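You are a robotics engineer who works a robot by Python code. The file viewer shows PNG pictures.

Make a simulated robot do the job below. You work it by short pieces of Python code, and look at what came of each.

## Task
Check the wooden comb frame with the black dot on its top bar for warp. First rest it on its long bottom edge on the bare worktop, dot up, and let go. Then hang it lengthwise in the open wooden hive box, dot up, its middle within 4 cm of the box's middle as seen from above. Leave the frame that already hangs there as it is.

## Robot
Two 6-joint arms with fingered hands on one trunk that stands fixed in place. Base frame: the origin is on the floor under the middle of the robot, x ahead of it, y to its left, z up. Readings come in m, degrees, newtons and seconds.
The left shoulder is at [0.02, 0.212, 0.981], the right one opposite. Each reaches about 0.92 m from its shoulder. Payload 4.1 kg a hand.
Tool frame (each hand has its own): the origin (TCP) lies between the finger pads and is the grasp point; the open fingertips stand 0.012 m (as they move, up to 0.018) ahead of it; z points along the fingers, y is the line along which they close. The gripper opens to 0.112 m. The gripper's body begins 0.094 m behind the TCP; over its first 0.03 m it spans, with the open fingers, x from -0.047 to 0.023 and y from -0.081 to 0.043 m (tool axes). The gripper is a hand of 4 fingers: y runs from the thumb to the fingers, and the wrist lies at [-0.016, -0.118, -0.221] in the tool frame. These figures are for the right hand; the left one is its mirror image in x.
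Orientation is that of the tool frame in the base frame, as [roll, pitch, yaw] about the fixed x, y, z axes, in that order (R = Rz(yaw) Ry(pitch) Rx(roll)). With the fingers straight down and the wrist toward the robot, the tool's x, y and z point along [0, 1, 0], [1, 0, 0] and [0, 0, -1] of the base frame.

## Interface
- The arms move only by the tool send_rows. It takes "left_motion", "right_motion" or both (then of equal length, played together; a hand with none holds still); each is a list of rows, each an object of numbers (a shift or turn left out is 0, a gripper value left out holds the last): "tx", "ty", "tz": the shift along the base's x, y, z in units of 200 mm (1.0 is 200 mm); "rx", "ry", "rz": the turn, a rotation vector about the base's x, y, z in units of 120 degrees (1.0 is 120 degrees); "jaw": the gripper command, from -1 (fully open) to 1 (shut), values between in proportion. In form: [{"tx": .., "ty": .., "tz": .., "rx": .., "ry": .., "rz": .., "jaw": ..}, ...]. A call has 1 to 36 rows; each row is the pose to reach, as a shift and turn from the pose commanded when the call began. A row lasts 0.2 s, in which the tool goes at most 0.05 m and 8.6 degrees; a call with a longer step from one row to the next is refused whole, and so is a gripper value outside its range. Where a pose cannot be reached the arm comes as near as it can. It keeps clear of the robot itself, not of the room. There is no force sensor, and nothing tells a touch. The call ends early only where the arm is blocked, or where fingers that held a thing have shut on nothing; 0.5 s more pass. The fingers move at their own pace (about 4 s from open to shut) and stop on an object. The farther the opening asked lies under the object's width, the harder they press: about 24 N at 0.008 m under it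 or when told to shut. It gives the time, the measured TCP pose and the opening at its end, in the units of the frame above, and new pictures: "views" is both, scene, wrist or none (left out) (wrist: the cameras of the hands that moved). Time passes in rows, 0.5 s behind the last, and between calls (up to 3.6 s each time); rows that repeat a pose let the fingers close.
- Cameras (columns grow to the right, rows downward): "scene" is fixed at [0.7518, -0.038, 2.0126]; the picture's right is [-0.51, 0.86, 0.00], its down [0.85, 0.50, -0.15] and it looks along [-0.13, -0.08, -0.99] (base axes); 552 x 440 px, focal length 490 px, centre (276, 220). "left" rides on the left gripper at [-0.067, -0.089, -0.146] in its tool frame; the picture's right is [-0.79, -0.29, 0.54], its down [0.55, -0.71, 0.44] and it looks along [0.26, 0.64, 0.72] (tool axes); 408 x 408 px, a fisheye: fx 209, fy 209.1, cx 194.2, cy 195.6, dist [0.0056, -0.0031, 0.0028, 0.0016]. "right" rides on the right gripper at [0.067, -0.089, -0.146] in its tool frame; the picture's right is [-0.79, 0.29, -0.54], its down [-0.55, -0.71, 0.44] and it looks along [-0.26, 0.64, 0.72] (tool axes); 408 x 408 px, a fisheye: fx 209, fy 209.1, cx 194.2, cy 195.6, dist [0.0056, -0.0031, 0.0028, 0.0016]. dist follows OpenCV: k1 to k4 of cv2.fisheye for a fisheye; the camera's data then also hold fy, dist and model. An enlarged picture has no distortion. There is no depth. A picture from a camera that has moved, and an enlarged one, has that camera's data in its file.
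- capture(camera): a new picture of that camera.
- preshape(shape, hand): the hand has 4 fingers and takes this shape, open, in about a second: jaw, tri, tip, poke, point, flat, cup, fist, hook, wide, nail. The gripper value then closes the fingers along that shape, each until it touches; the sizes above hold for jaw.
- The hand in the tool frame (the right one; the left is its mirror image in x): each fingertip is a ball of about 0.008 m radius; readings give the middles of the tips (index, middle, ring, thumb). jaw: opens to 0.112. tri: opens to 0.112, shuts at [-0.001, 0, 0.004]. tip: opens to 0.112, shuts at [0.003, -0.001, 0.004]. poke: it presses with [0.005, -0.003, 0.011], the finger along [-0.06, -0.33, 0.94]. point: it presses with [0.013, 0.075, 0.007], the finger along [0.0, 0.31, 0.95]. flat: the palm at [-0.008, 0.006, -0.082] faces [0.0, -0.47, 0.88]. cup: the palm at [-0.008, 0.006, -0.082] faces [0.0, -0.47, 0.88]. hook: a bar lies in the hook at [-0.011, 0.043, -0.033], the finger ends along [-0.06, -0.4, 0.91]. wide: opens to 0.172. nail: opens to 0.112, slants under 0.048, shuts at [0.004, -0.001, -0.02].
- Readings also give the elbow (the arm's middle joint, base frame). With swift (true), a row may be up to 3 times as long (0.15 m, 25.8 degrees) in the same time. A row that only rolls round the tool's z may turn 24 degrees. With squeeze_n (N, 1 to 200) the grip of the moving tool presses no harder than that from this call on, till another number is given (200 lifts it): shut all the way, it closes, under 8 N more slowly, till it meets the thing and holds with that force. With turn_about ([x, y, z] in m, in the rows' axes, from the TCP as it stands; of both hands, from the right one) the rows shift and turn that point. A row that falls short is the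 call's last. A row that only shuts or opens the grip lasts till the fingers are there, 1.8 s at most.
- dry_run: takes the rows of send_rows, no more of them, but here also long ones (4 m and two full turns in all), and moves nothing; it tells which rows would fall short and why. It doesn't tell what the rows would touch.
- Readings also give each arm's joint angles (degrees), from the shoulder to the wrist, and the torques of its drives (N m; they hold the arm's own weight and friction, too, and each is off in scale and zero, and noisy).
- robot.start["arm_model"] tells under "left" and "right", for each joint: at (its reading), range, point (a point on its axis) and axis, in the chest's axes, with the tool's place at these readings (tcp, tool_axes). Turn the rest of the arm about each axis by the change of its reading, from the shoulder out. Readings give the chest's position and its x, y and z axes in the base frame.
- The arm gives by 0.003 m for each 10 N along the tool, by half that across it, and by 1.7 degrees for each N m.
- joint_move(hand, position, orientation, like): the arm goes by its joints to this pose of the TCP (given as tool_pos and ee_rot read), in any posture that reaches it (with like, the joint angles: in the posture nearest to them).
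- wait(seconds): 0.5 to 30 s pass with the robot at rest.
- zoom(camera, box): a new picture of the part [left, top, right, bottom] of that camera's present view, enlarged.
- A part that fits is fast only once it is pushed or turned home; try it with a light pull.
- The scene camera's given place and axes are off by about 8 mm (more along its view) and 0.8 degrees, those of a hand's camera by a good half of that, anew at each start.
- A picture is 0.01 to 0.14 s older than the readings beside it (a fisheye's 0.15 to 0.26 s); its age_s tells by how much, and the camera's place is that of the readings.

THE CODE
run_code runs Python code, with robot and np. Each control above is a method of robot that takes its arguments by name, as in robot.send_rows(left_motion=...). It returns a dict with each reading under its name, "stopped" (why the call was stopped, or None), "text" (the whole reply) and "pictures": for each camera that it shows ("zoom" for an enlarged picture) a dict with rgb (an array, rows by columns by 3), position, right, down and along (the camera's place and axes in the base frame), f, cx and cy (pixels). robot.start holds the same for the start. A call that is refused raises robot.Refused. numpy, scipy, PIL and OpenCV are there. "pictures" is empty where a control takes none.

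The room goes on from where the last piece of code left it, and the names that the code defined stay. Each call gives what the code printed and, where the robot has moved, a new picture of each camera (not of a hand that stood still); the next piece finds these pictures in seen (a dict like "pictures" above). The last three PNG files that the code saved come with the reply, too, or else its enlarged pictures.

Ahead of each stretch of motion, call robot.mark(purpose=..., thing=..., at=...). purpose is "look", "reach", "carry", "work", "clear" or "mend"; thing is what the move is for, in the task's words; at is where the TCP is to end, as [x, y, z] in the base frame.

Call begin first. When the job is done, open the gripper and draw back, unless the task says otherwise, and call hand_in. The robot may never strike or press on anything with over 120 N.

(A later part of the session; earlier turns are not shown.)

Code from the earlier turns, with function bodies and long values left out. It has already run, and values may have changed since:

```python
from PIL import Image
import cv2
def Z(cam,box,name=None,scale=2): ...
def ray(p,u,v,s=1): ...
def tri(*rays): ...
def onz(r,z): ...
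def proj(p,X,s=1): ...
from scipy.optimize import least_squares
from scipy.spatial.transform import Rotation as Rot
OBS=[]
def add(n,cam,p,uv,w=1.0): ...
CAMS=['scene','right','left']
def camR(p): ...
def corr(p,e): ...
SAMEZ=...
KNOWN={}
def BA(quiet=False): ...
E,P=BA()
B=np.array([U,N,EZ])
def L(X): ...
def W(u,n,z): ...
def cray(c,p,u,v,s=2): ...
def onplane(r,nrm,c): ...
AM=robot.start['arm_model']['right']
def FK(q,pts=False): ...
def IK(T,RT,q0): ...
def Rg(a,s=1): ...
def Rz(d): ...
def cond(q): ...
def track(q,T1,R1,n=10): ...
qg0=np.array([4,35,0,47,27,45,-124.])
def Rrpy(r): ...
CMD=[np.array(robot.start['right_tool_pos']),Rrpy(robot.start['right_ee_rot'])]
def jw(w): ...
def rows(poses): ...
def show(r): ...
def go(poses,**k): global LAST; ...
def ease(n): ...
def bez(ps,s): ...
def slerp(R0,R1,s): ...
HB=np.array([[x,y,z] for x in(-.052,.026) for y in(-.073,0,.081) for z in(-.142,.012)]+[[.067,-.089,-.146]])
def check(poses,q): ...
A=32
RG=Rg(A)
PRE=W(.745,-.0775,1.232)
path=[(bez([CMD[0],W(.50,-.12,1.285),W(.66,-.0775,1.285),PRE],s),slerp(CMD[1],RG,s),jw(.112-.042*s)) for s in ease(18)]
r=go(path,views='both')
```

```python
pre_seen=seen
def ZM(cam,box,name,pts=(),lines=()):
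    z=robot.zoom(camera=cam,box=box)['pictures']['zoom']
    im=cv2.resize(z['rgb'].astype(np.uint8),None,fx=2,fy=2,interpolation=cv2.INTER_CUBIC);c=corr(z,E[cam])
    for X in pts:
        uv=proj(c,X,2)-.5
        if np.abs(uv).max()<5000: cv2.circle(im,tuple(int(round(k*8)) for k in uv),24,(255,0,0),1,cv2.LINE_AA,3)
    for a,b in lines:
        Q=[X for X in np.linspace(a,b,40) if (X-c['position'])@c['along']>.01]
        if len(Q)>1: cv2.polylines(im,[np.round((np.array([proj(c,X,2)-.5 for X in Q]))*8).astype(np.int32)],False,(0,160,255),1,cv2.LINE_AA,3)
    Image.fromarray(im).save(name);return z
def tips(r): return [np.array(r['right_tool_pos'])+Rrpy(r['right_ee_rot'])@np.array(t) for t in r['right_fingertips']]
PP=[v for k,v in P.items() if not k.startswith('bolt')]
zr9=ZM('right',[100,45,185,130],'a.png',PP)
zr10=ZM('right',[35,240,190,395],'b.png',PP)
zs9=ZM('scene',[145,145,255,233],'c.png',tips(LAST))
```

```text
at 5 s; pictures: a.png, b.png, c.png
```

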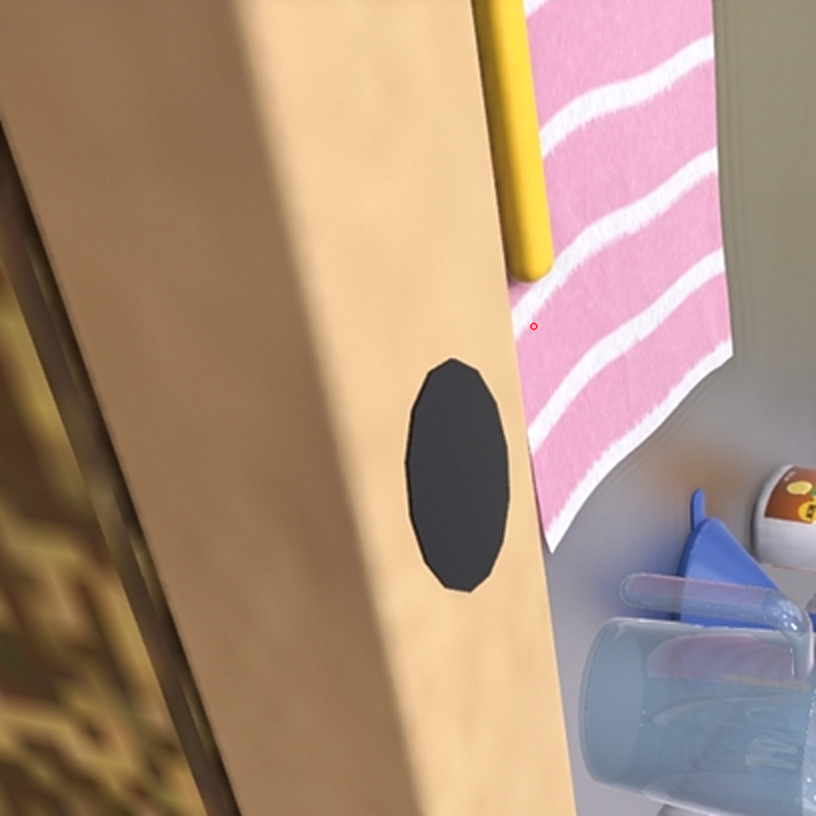

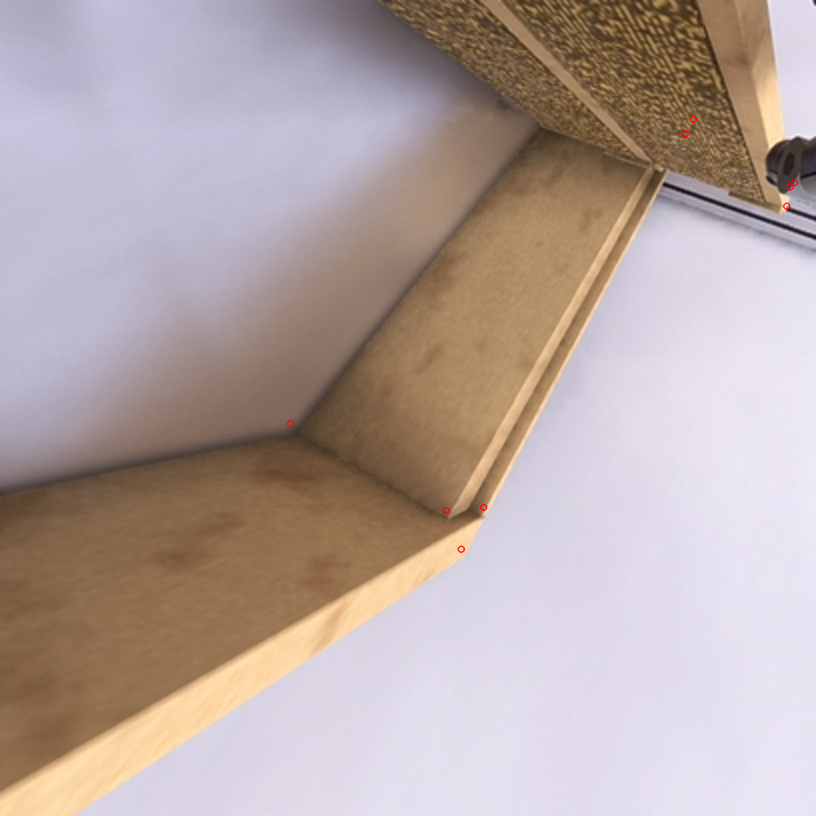

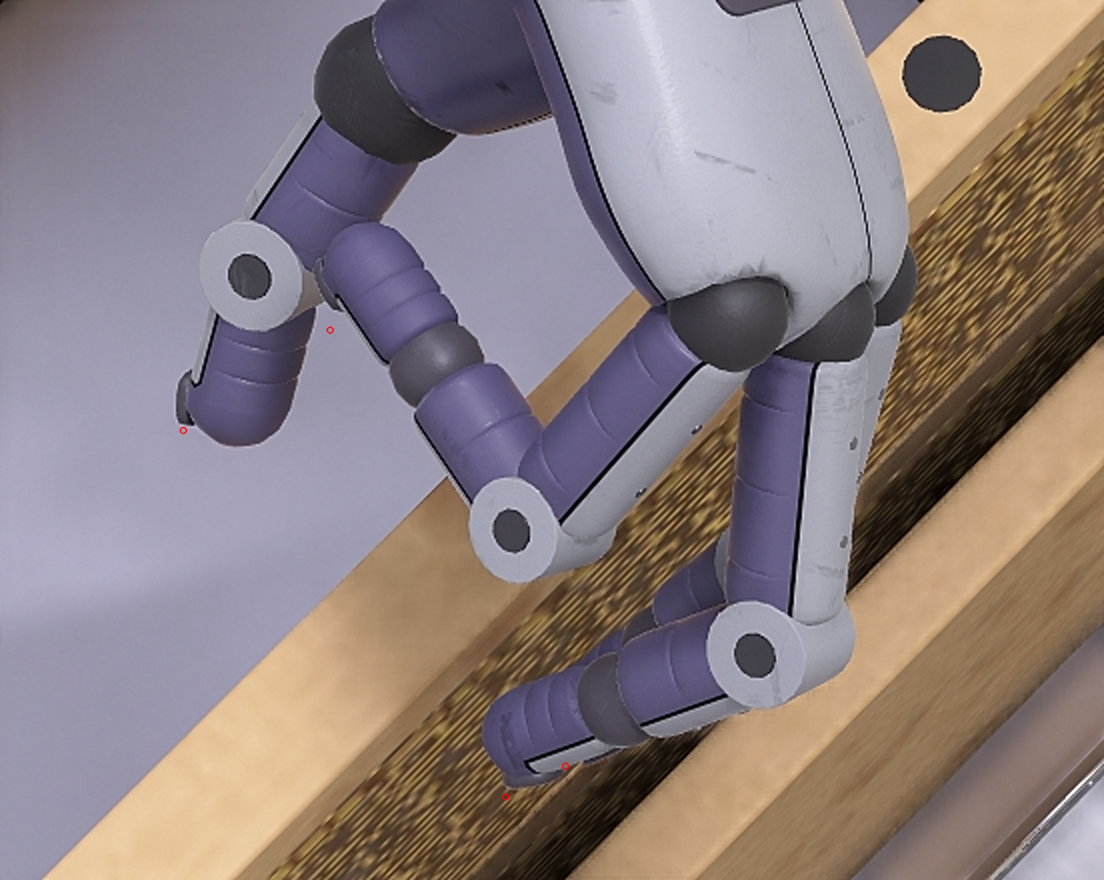

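```python
add('dot','right',zr9,(459,475),.5)
add('floorFR','right',zr10,(297,432),.4);add('ledgeFR','right',zr10,(449,517),.4);add('boxFR','right',zr10,(463,557),.4)
tp=tips(LAST)
KNOWN['t_thumb']=(tp[3],.002);add('t_thumb','scene',zs9,(240,393),.3)
KNOWN['t_mid']=(tp[1],.002);add('t_mid','scene',zs9,(530,735),.3)
KNOWN['t_ring']=(tp[2],.002);add('t_ring','scene',zs9,(370,268),.3)
def BA(quiet=False):
    names=sorted(set(o[0] for o in OBS))
    key=lambda c,p:(c,)+tuple(np.round(p['position'],3))
    G=sorted(set(key(o[1],o[2]) for o in OBS if o[1]!='scene'));k0=23+6*len(G)
    X0=[]
    for n in names:
        rs=[ray(o[2],o[3],o[4],2) for o in OBS if o[0]==n]
        X0.append(KNOWN[n][0] if n in KNOWN else tri(*rs)[0] if len(rs)>1 else onz(rs[0],1.077))
    x0=np.r_[np.zeros(18),0.24,0.08,-13,0,0,np.zeros(6*len(G)),np.ravel(X0)]
    def res(x,verbose=False):
        E=dict(zip(CAMS,x[:18].reshape(3,6)));P=dict(zip(names,x[k0:].reshape(-1,3)));r=[]
        EG=dict(zip(G,x[23:k0].reshape(-1,6)))
        for c in CAMS:
            s=1 if c=='scene' else .55
            r+=list(E[c][:3]/(np.array([.006,.006,.01])*s))+list(E[c][3:]/(np.radians(.6)*s))
        for g in G: r+=list(EG[g][:3]/.0005)+list(EG[g][3:]/np.radians(.1))
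        r+=list(x[21:23]/.02)
        cache={}
        for n,c,p,u,v,w in OBS:
            if id(p) not in cache: cache[id(p)]=corr(p,E[c]+EG.get(key(c,p),0))
            o,d=ray(cache[id(p)],u,v,2); t=P[n]-o; t/=np.linalg.norm(t)
            e=(t-d)/(.0004 if c=='scene' else .0008)*w; r+=list(e)
            if verbose and np.linalg.norm(e)>1.5: print('res',n,c,np.linalg.norm(e).round(1))
        for n in names:
            if n.startswith('bolt'):
                a=np.radians(int(n[4:])+x[20]); r+=list((P[n]-[x[21]+x[18]*np.cos(a),x[22]+x[18]*np.sin(a),x[19]])/.0007)
            if n in KNOWN:
                r+=list((P[n]-KNOWN[n][0])/KNOWN[n][1])
                if verbose: print('known',n,L(P[n]-KNOWN[n][0]))
        for g in SAMEZ:
            z=np.array([P[n][2] for n in g]); r+=list((z-z.mean())/.0007)
        r+=list((P['ledgeFR'][:2]-P['floorFR'][:2])/.001)
        if verbose:
            for g in G: print(g[0],EG[g][:3].round(4),np.degrees(EG[g][3:]).round(2))
        return np.array(r)
    s=least_squares(res,x0,x_scale='jac'); res(s.x,True)
    cov=np.linalg.inv(s.jac.T@s.jac); sd=np.sqrt(np.diag(cov))
    E=dict(zip(CAMS,s.x[:18].reshape(3,6)));P=dict(zip(names,s.x[k0:].reshape(-1,3)))
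    print('cost',s.cost,'bolt',s.x[18:23])
    for c in CAMS: print(c,E[c][:3].round(4),np.degrees(E[c][3:]).round(2))
    if not quiet:
        for n,q in zip(names,sd[k0:].reshape(-1,3)):
            if not n.startswith('bolt'): print(n,L(P[n]),q.round(4))
    return E,P
E,P=BA()
PP=[v for k,v in P.items() if not k.startswith('bolt')]
zr11=ZM('right',[60,0,170,70],'a.png',PP)
zl11=ZM('left',[195,15,295,115],'b.png',PP+tp)
lt=[np.array(LAST['left_tool_pos'])+Rrpy(LAST['left_ee_rot'])@np.array(t) for t in LAST['left_fingertips']]
zs11=ZM('scene',[425,60,525,140],'c.png',lt)
```

```text
res boxNLin left 1.9
known t_mid [ 0.0007 -0.002   0.0004]
known t_ring [-0.0005 -0.0012  0.0004]
known t_thumb [ 0.      0.0023 -0.0007]
left [-0. -0.  0.] [-0.02 -0.02 -0.02]
right [-0.0001  0.0001  0.0001] [ 0.01  0.01 -0.05]
right [ 0.0001 -0.0001 -0.0001] [-0.03 -0.05  0.09]
cost 21.947410883413433 bolt [ 2.42873767e-01  5.92055115e-02 -1.42969407e+01  8.37890811e-03
  2.42909579e-03]
scene [-0.0071  0.0047 -0.0157] [-0.32  0.06 -0.38]
right [ 0.0017 -0.0005  0.0072] [-0.18 -0.39  0.38]
left [-0.0011 -0.0001  0.0003] [-0.24 -0.21 -0.27]
boxFL [ 1.0374 -0.0321  1.0652] [0.0026 0.0016 0.002 ]
boxFLin [ 1.0374 -0.0497  1.0652] [0.0026 0.0016 0.002 ]
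boxFR [ 1.038  -0.3372  1.0653] [0.0025 0.0028 0.002 ]
boxFRin [ 1.0377 -0.3198  1.0652] [0.0025 0.0027 0.002 ]
boxNL [ 0.5425 -0.0345  1.0653] [0.0019 0.0016 0.002 ]
boxNLb [ 0.5434 -0.033   0.9181] [0.0014 0.0013 0.0028]
boxNLin [ 0.5441 -0.0508  1.0657] [0.0011 0.0009 0.0019]
boxNR [ 0.5444 -0.3384  1.0653] [0.0018 0.002  0.002 ]
boxNRin [ 0.5443 -0.3207  1.0653] [0.0018 0.0019 0.002 ]
dot [ 0.6223 -0.0773  1.2014] [0.0009 0.0007 0.0014]
floorFR [ 1.0125 -0.3189  0.9184] [0.0024 0.0026 0.0028]
flug+ [ 1.0287 -0.0645  1.2012] [0.0024 0.0016 0.0016]
flug- [ 1.0288 -0.0875  1.2011] [0.0024 0.0017 0.0016]
hang lug+ [ 0.5526 -0.0656  1.0626] [0.0012 0.001  0.0022]
ledgeFR [ 1.0126 -0.3183  1.0539] [0.0024 0.0026 0.0021]
ledgeNR [ 0.5693 -0.3192  1.0536] [0.0016 0.0018 0.0022]
lug+ [ 0.552  -0.0663  1.2009] [0.0011 0.0008 0.0015]
lug- [ 0.5519 -0.0887  1.2005] [0.0011 0.0008 0.0015]
nail [ 0.5806 -0.0774  1.2016] [0.001  0.0007 0.0015]
nail2 [ 1.0009 -0.0763  1.2019] [0.0022 0.0015 0.0015]
spat1 [0.6487 0.3739 0.9163] [0.0021 0.0026 0.0035]
spat2 [0.6453 0.4294 0.9243] [0.0022 0.0029 0.0035]
t_mid [ 0.7533 -0.0375  1.239 ] [0.0013 0.0012 0.002 ]
t_ring [ 0.7188 -0.1     1.2777] [0.0012 0.0013 0.0019]
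t_thumb [ 0.7465 -0.1167  1.2291] [0.0013 0.0013 0.0019]
tabNR [ 0.4797 -0.3946  0.9101] [0.0019 0.0021 0.0028]
tine1 [0.554  0.4537 0.9208] [0.0019 0.003  0.0033]
tine2 [0.5521 0.5185 0.9209] [0.0021 0.0034 0.0034]
at 5 s; pictures: a.png, b.png, c.png
```

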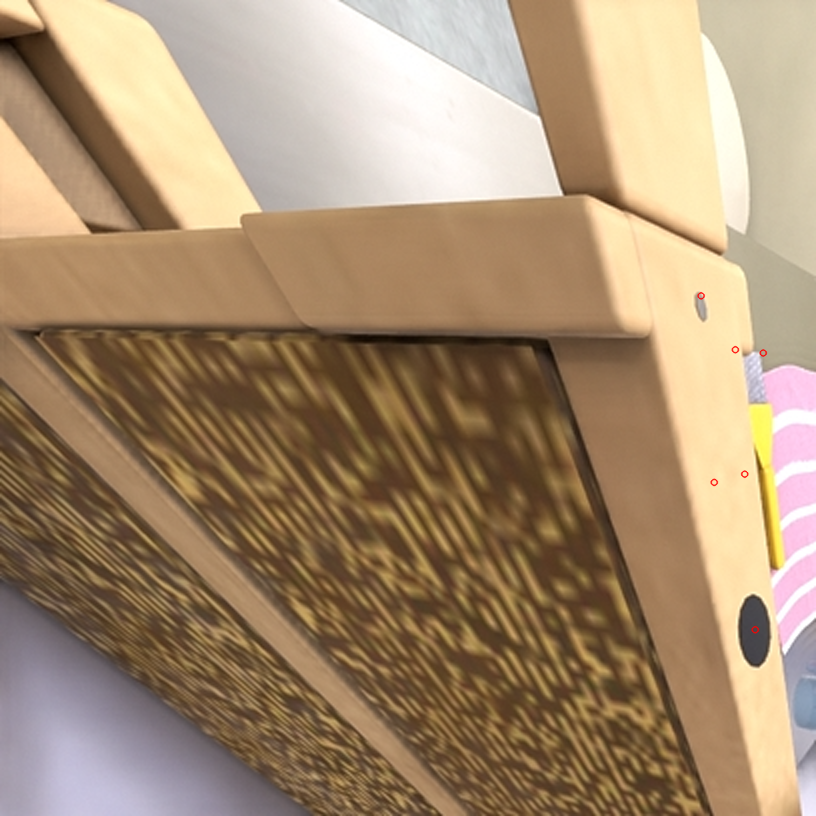

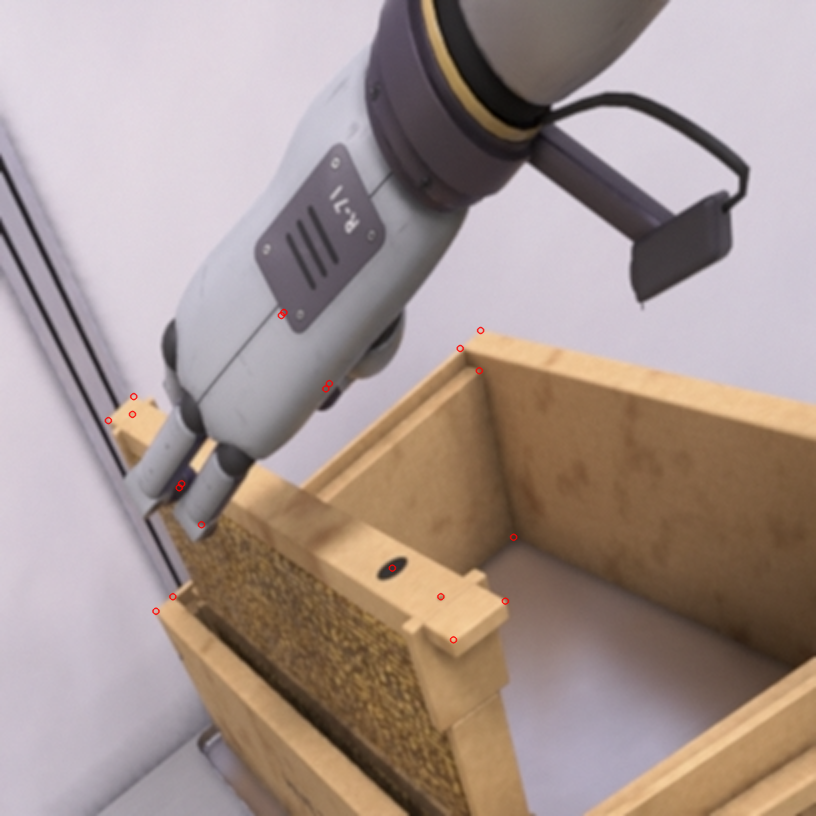

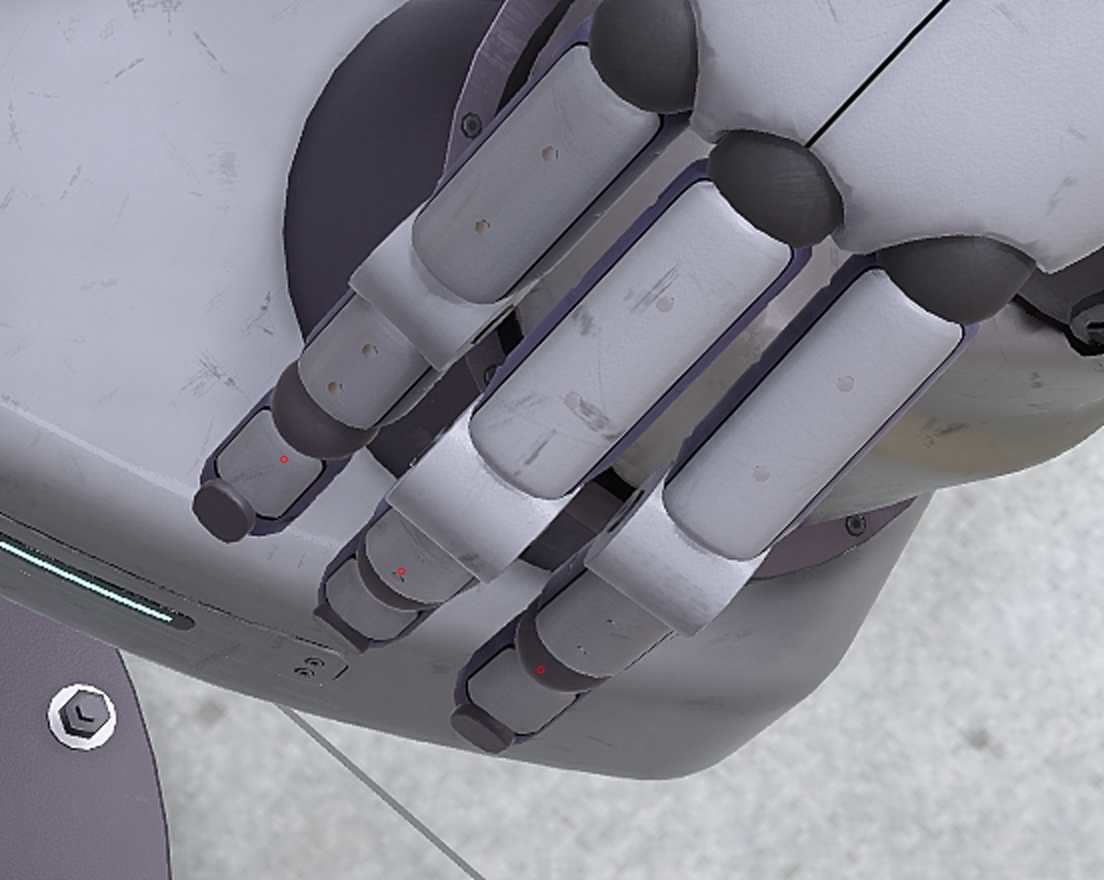

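```python
zr12=ZM('right',[175,160,245,230],'a.png',tp)
zr13=ZM('right',[155,255,215,315],'b.png',tp)
zl12=ZM('left',[140,160,260,325],'c.png',lt)
```

```text
at 5 s; pictures: a.png, b.png, c.png
```

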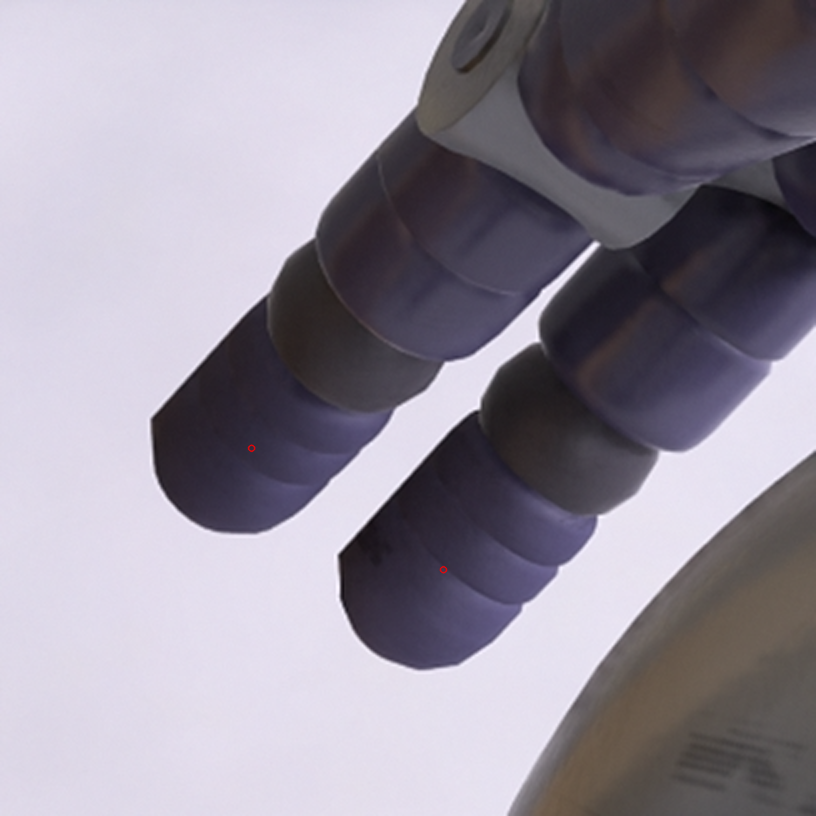

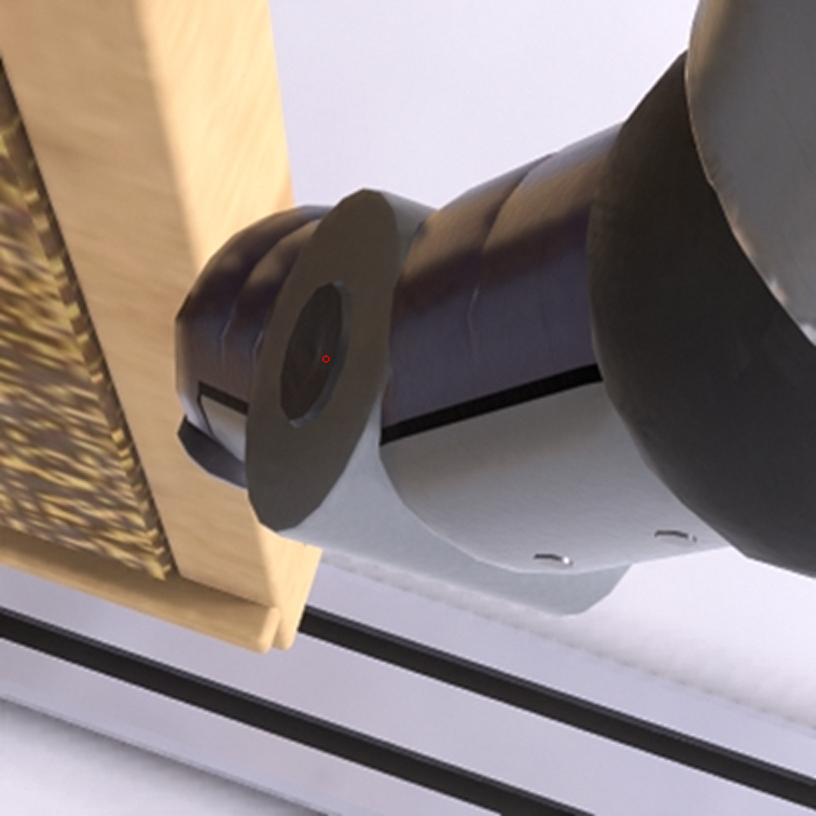

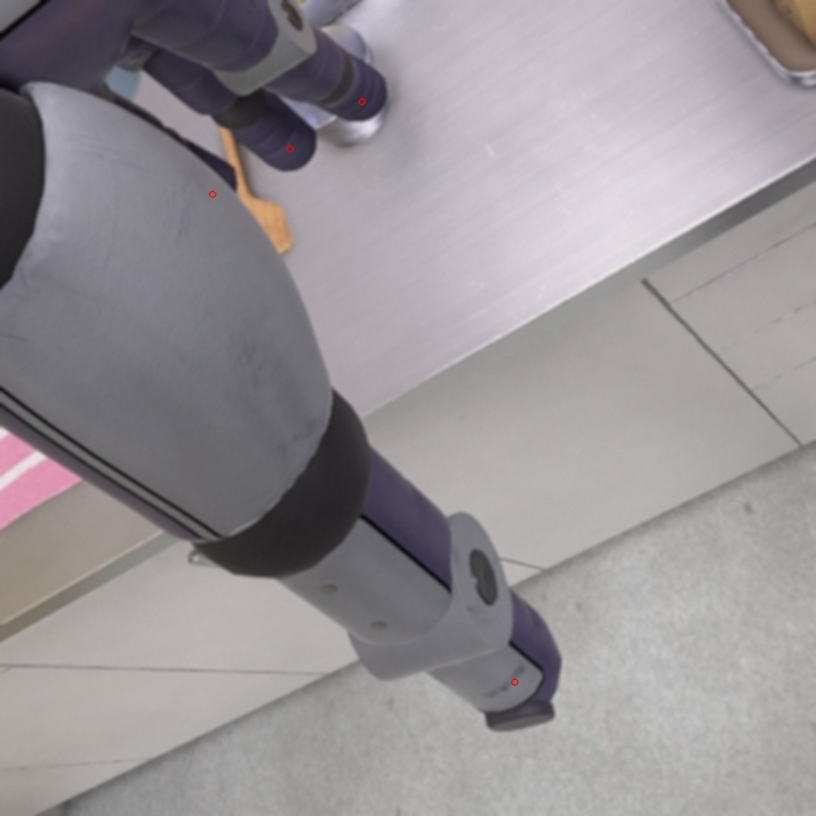

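```python
add('nail','right',zr11,(701,307),.4)
KNOWN['c_idx']=(tp[0],.0012);add('c_idx','right',zr12,(238,447),.5)
KNOWN['c_mid']=(tp[1],.0012);add('c_mid','right',zr12,(428,580),.5)
KNOWN['c_th']=(tp[3],.0015);add('c_th','right',zr13,(305,345),.5)
KNOWN['l_idx']=(lt[0],.002);add('l_idx','scene',zs11,(250,487),.3)
KNOWN['l_mid']=(lt[1],.002);add('l_mid','scene',zs11,(370,595),.3)
KNOWN['l_ring']=(lt[2],.002);add('l_ring','scene',zs11,(508,694),.3)
KNOWN['lc_idx']=(lt[0],.0012);add('lc_idx','left',zl12,(359,92),.5)
KNOWN['lc_mid']=(lt[1],.0012);add('lc_mid','left',zl12,(289,143),.5)
E,P=BA()
uc=(L(P['nail'])[0]+L(P['nail2'])[0])/2;nc=(L(P['nail'])[1]+L(P['nail2'])[1])/2;zt=P['nail'][2]
print(uc,nc,zt)
for a in (30,31,32):
    q,e=IK(W(uc-.002,nc,zt-.01),Rg(a),LAST['right_joint angles']);print('a',a,'grasp',q.round(0),round(e,1),cond(q).round(3))
    for nm,X in [('lift',W(uc-.002,nc,zt+.01)),('over',W(uc-.002,-.186,zt+.005)),('over-.17',W(uc-.002,-.17,zt+.005))]:
        r=track(q,X,Rg(a));print('   ',nm,r[0].round(0),r[1:])
```

```text
res boxNLin left 1.8
known c_idx [ 0. -0.  0.]
known c_mid [ 0.0007 -0.0008  0.0003]
known c_th [ 0.0001 -0.0004 -0.0003]
known l_idx [ 0.0016 -0.0003 -0.0008]
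known l_mid [ 0.0011 -0.0002 -0.0006]
known l_ring [ 0.0011 -0.0001 -0.0006]
known lc_idx [0.0007 0.0001 0.0008]
known lc_mid [-0.0001  0.0005  0.0001]
known t_mid [ 0.0007 -0.0019  0.0004]
known t_ring [-0.0007 -0.0016  0.0005]
known t_thumb [ 0.0001  0.0019 -0.0006]
left [-0.  0. -0.] [-0.02 -0.03 -0.04]
right [-0.0002  0.0003  0.0001] [-0.04 -0.01 -0.08]
right [ 0.0003 -0.0003 -0.0001] [ 0.04 -0.03  0.11]
cost 26.81935243137966 bolt [ 2.44259325e-01  5.29775957e-02 -1.41537475e+01  4.73653591e-03
  1.38026482e-03]
scene [-0.0047  0.004  -0.022 ] [-0.35 -0.03 -0.52]
right [0.0027 0.0007 0.0049] [-0.02 -0.39  0.3 ]
left [-0.0006  0.0014 -0.0033] [-0.27 -0.28 -0.39]
boxFL [ 1.0395 -0.0311  1.0653] [0.0019 0.0012 0.0012]
boxFLin [ 1.0395 -0.0488  1.0653] [0.0019 0.0013 0.0012]
boxFR [ 1.041  -0.3385  1.0655] [0.0021 0.0017 0.0012]
boxFRin [ 1.0407 -0.3208  1.0653] [0.0021 0.0018 0.0013]
boxNL [ 0.5413 -0.0348  1.0654] [0.0018 0.0015 0.0013]
boxNLb [ 0.5424 -0.0334  0.9173] [0.0012 0.0011 0.0019]
boxNLin [ 0.5429 -0.0512  1.0658] [0.0009 0.0007 0.0011]
boxNR [ 0.5439 -0.3406  1.0654] [0.0015 0.0015 0.0013]
boxNRin [ 0.5438 -0.3228  1.0654] [0.0015 0.0015 0.0013]
c_idx [ 0.7425 -0.0359  1.221 ] [0.0011 0.0008 0.0007]
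c_mid [ 0.7533 -0.0363  1.2389] [0.0011 0.0008 0.0007]
c_th [ 0.7466 -0.1194  1.2295] [0.0015 0.0007 0.0007]
dot [ 0.6214 -0.0776  1.2022] [0.0007 0.0005 0.0007]
floorFR [ 1.0153 -0.3201  0.9176] [0.0021 0.0016 0.0018]
flug+ [ 1.0307 -0.0637  1.202 ] [0.0018 0.0012 0.0009]
flug- [ 1.0309 -0.0869  1.202 ] [0.0018 0.0012 0.0009]
hang lug+ [ 0.5516 -0.0661  1.0627] [0.001  0.0008 0.0016]
l_idx [0.3534 0.1276 1.3009] [0.0014 0.0011 0.0018]
l_mid [0.3539 0.1504 1.3011] [0.0014 0.0012 0.0018]
l_ring [0.3532 0.1739 1.3044] [0.0014 0.0012 0.0018]
lc_idx [0.3526 0.128  1.3025] [0.001  0.0007 0.0009]
lc_mid [0.3527 0.1511 1.3018] [0.001  0.0008 0.0009]
ledgeFR [ 1.0154 -0.3195  1.0539] [0.002  0.0015 0.0014]
ledgeNR [ 0.569  -0.3211  1.0537] [0.0013 0.0014 0.0015]
lug+ [ 0.5507 -0.0667  1.2017] [0.0008 0.0006 0.0008]
lug- [ 0.5507 -0.0893  1.2013] [0.0008 0.0006 0.0008]
nail [ 0.5797 -0.0778  1.2023] [0.0007 0.0005 0.0007]
nail2 [ 1.0027 -0.0757  1.2027] [0.0015 0.001  0.0009]
spat1 [0.6473 0.3764 0.915 ] [0.0016 0.0018 0.0028]
spat2 [0.6438 0.4323 0.9231] [0.0016 0.002  0.0029]
t_mid [ 0.7533 -0.0374  1.239 ] [0.0011 0.0011 0.002 ]
t_ring [ 0.7186 -0.1004  1.2779] [0.0011 0.0012 0.0019]
t_thumb [ 0.7466 -0.1171  1.2292] [0.0012 0.0012 0.0019]
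tabNR [ 0.4792 -0.3973  0.9093] [0.0013 0.0015 0.0019]
tine1 [0.5518 0.4565 0.9195] [0.0014 0.0019 0.0026]
tine2 [0.5497 0.5218 0.9195] [0.0015 0.0022 0.0027]
0.7911999999999999 -0.07675 1.2022650615243349
a 30 grasp [  -7.   37.    0.   41.   13.   45. -107.] 0.0 0.048
    lift [  -8.   39.    0.   33.   11.   50. -104.] (np.float64(0.0), np.float64(0.036))
    over [   3.   39.    0.   25.   21.   62. -114.] (np.float64(0.0), np.float64(0.026))
    over-.17 [   2.   38.    0.   28.   20.   59. -113.] (np.float64(0.0), np.float64(0.03))
a 31 grasp [  -7.   38.    0.   39.   12.   47. -105.] 0.0 0.044
    lift [  -8.   40.    0.   30.   11.   53. -103.] (np.float64(0.0), np.float64(0.031))
    over [   3.   41.    0.   20.   20.   65. -112.] (np.float64(0.0), np.float64(0.018))
    over-.17 [   2.   40.    0.   24.   19.   62. -111.] (np.float64(0.0), np.float64(0.024))
a 32 grasp [  -7.   39.    0.   36.   12.   49. -104.] 0.0 0.041
    lift [  -8.   42.    0.   26.   10.   56. -102.] (np.float64(0.0), np.float64(0.025))
    over [   3.   45.    0.    9.   19.   72. -109.] (np.float64(0.2), np.float64(0.0))
    over-.17 [   1.   42.    0.   18.   18.   66. -109.] (np.float64(0.0), np.float64(0.015))
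at 5 s; pictures: none, as the robot has not moved
```

```python
A=30;RG=Rz(.25)@Rg(A)
GR=W(.789,-.0767,1.191)
robot.mark(purpose='reach',thing='wooden comb frame with the black dot',at=GR.tolist())
T0,R0=CMD[0].copy(),CMD[1].copy()
path=[(T0+(GR-T0)*s,slerp(R0,RG,s),jw(.07-.026*s)) for s in ease(6)]+[(GR,RG,1.0)]
r=go(path,views='both')
tp=tips(r)
za=ZM('right',[120,160,260,320],'a.png',tp)
zb=ZM('scene',[110,160,240,264],'b.png',tp)
zc=ZM('left',[195,25,295,125],'c.png',[P[k] for k in ('dot','nail','nail2')])
```

```text
stopped None t 8.2 pos [ 0.7886 -0.0783  1.1894] cmd [ 0.789  -0.0767  1.191 ] rot err(u,n,z) [-0.    0.3  -0.01]
 width 0.0201 q [-7.2, 36.4, 0.0, 42.3, 13.5, 44.3, -107.2] tau [-7.27, -22.45, -0.93, -6.85, 0.02, -0.87, 0.11]
 tips [[0.0079, 0.0184, 0.0043], [-0.0098, 0.0168, 0.0029], [-0.0273, -0.0239, -0.0533], [0.0009, -0.0178, 0.0031]]
 tips world [[0.7883, -0.0599, 1.1804], [0.796, -0.0614, 1.1964], [0.7565, -0.1023, 1.2399], [0.7909, -0.0961, 1.1871]]
at 8 s; pictures: scene, right, a.png, b.png, c.png
```

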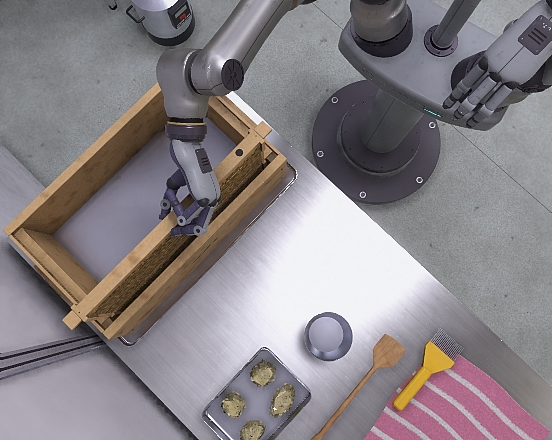

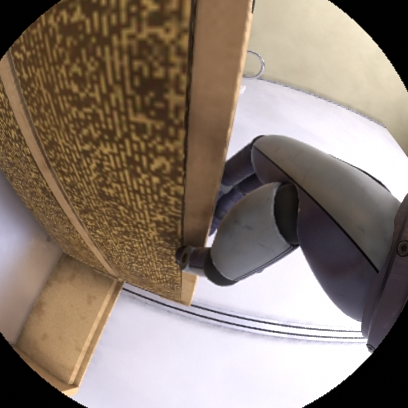

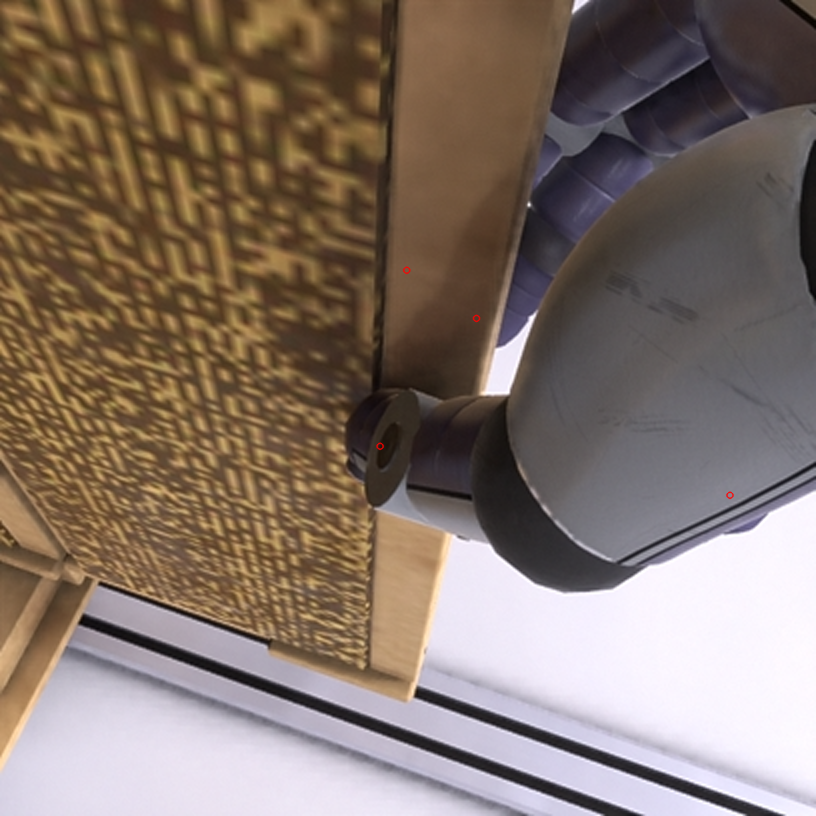

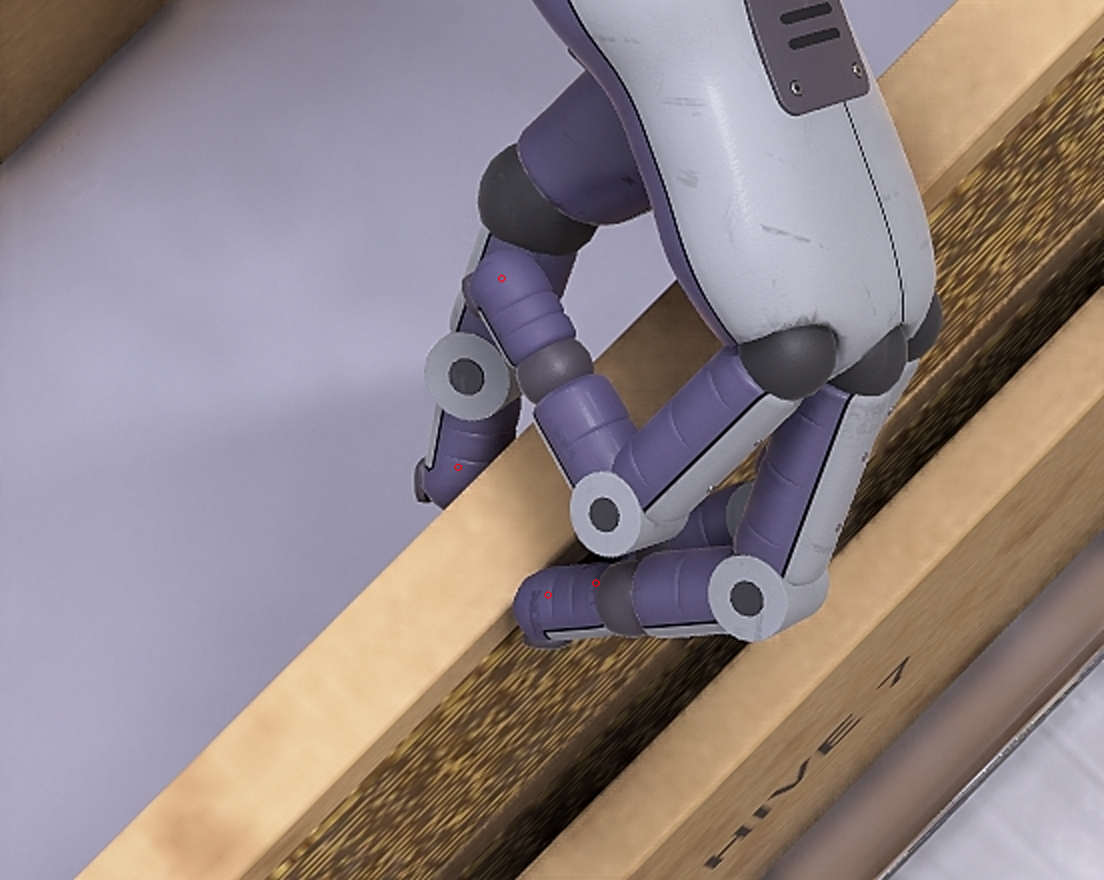

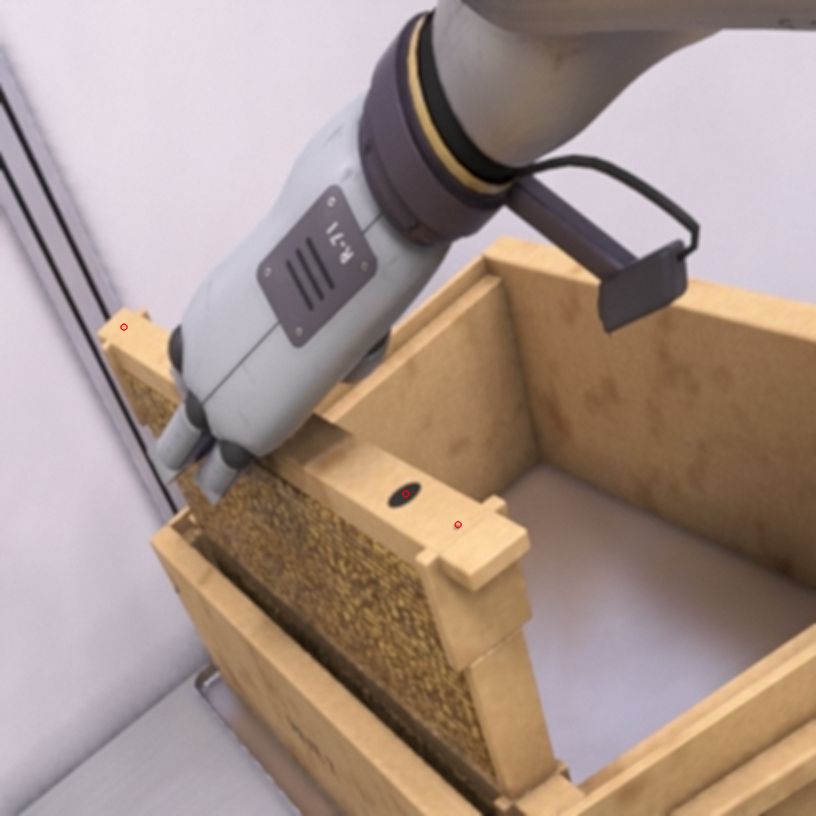

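```python
g1=r
LF=W(.772,-.0767,1.228)
RT_=Rz(4)@RG;TB=W(.80,.115,1.04)
robot.mark(purpose='carry',thing='wooden comb frame with the black dot',at=TB.tolist())
path=[(bez([GR,GR+[0,0,.022],LF],s),RG,None) for s in ease(6)]
check(path,r['right_joint angles'])
r=go(path,views='both')
def pose(r): return np.array(r['right_tool_pos']),Rrpy(r['right_ee_rot'])
def carried(X,r0,r1):
    T0,R0=pose(r0);T1,R1=pose(r1);return T1+R1@R0.T@(X-T0)
FP=[P[k] for k in ('dot','nail','nail2','lug+','lug-','flug+','flug-')]
fp=[carried(X,g1,r) for X in FP]
za=ZM('scene',[205,95,305,175],'a.png',fp)
zb=ZM('scene',[45,260,145,340],'b.png',fp)
zc=ZM('left',[195,25,305,135],'c.png',fp)
```

```text
[ 0.7888 -0.0767  1.1952] step 0.004 0.0 [  -7.   37.    0.   40.   13.   46. -107.] 0.0 minz 1.167 cam [ 0.629 -0.166  1.21 ] j6 [ 0.61 -0.2   1.32]
[ 0.7877 -0.0767  1.2027] step 0.008 0.0 [  -8.   37.    0.   38.   12.   47. -106.] 0.0 minz 1.174 cam [ 0.628 -0.166  1.218] j6 [ 0.6  -0.2   1.33]
[ 0.7848 -0.0767  1.2112] step 0.009 0.0 [  -8.   37.    0.   37.   12.   49. -105.] 0.0 minz 1.183 cam [ 0.625 -0.166  1.226] j6 [ 0.6  -0.2   1.34]
[ 0.7801 -0.0767  1.2191] step 0.009 0.0 [  -9.   37.    0.   36.   11.   49. -104.] 0.0 minz 1.191 cam [ 0.621 -0.166  1.234] j6 [ 0.6  -0.2   1.34]
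[ 0.7751 -0.0767  1.225 ] step 0.008 0.0 [  -9.   36.    0.   37.   10.   49. -103.] 0.0 minz 1.197 cam [ 0.616 -0.166  1.24 ] j6 [ 0.59 -0.2   1.35]
[ 0.772  -0.0767  1.228 ] step 0.004 0.0 [  -9.   35.    0.   38.   10.   49. -103.] 0.0 minz 1.199 cam [ 0.612 -0.166  1.243] j6 [ 0.59 -0.2   1.35]
stopped None t 9.8 pos [ 0.7718 -0.0775  1.2266] cmd [ 0.772  -0.0767  1.228 ] rot err(u,n,z) [-0.    0.3  -0.11]
 width 0.019 q [-9.4, 34.6, 0.0, 39.4, 10.2, 48.5, -103.1] tau [-7.24, -23.48, -0.97, -7.89, -0.11, -1.29, 0.0]
 tips [[0.0079, 0.0184, 0.0043], [-0.0115, 0.0163, 0.0045], [-0.0286, -0.0243, -0.0631], [0.0005, -0.0177, 0.0032]]
 tips world [[0.7715, -0.0591, 1.2176], [0.7815, -0.0611, 1.2343], [0.7318, -0.1019, 1.2831], [0.7744, -0.0952, 1.2246]]
at 10 s; pictures: scene, right, a.png, b.png, c.png
```

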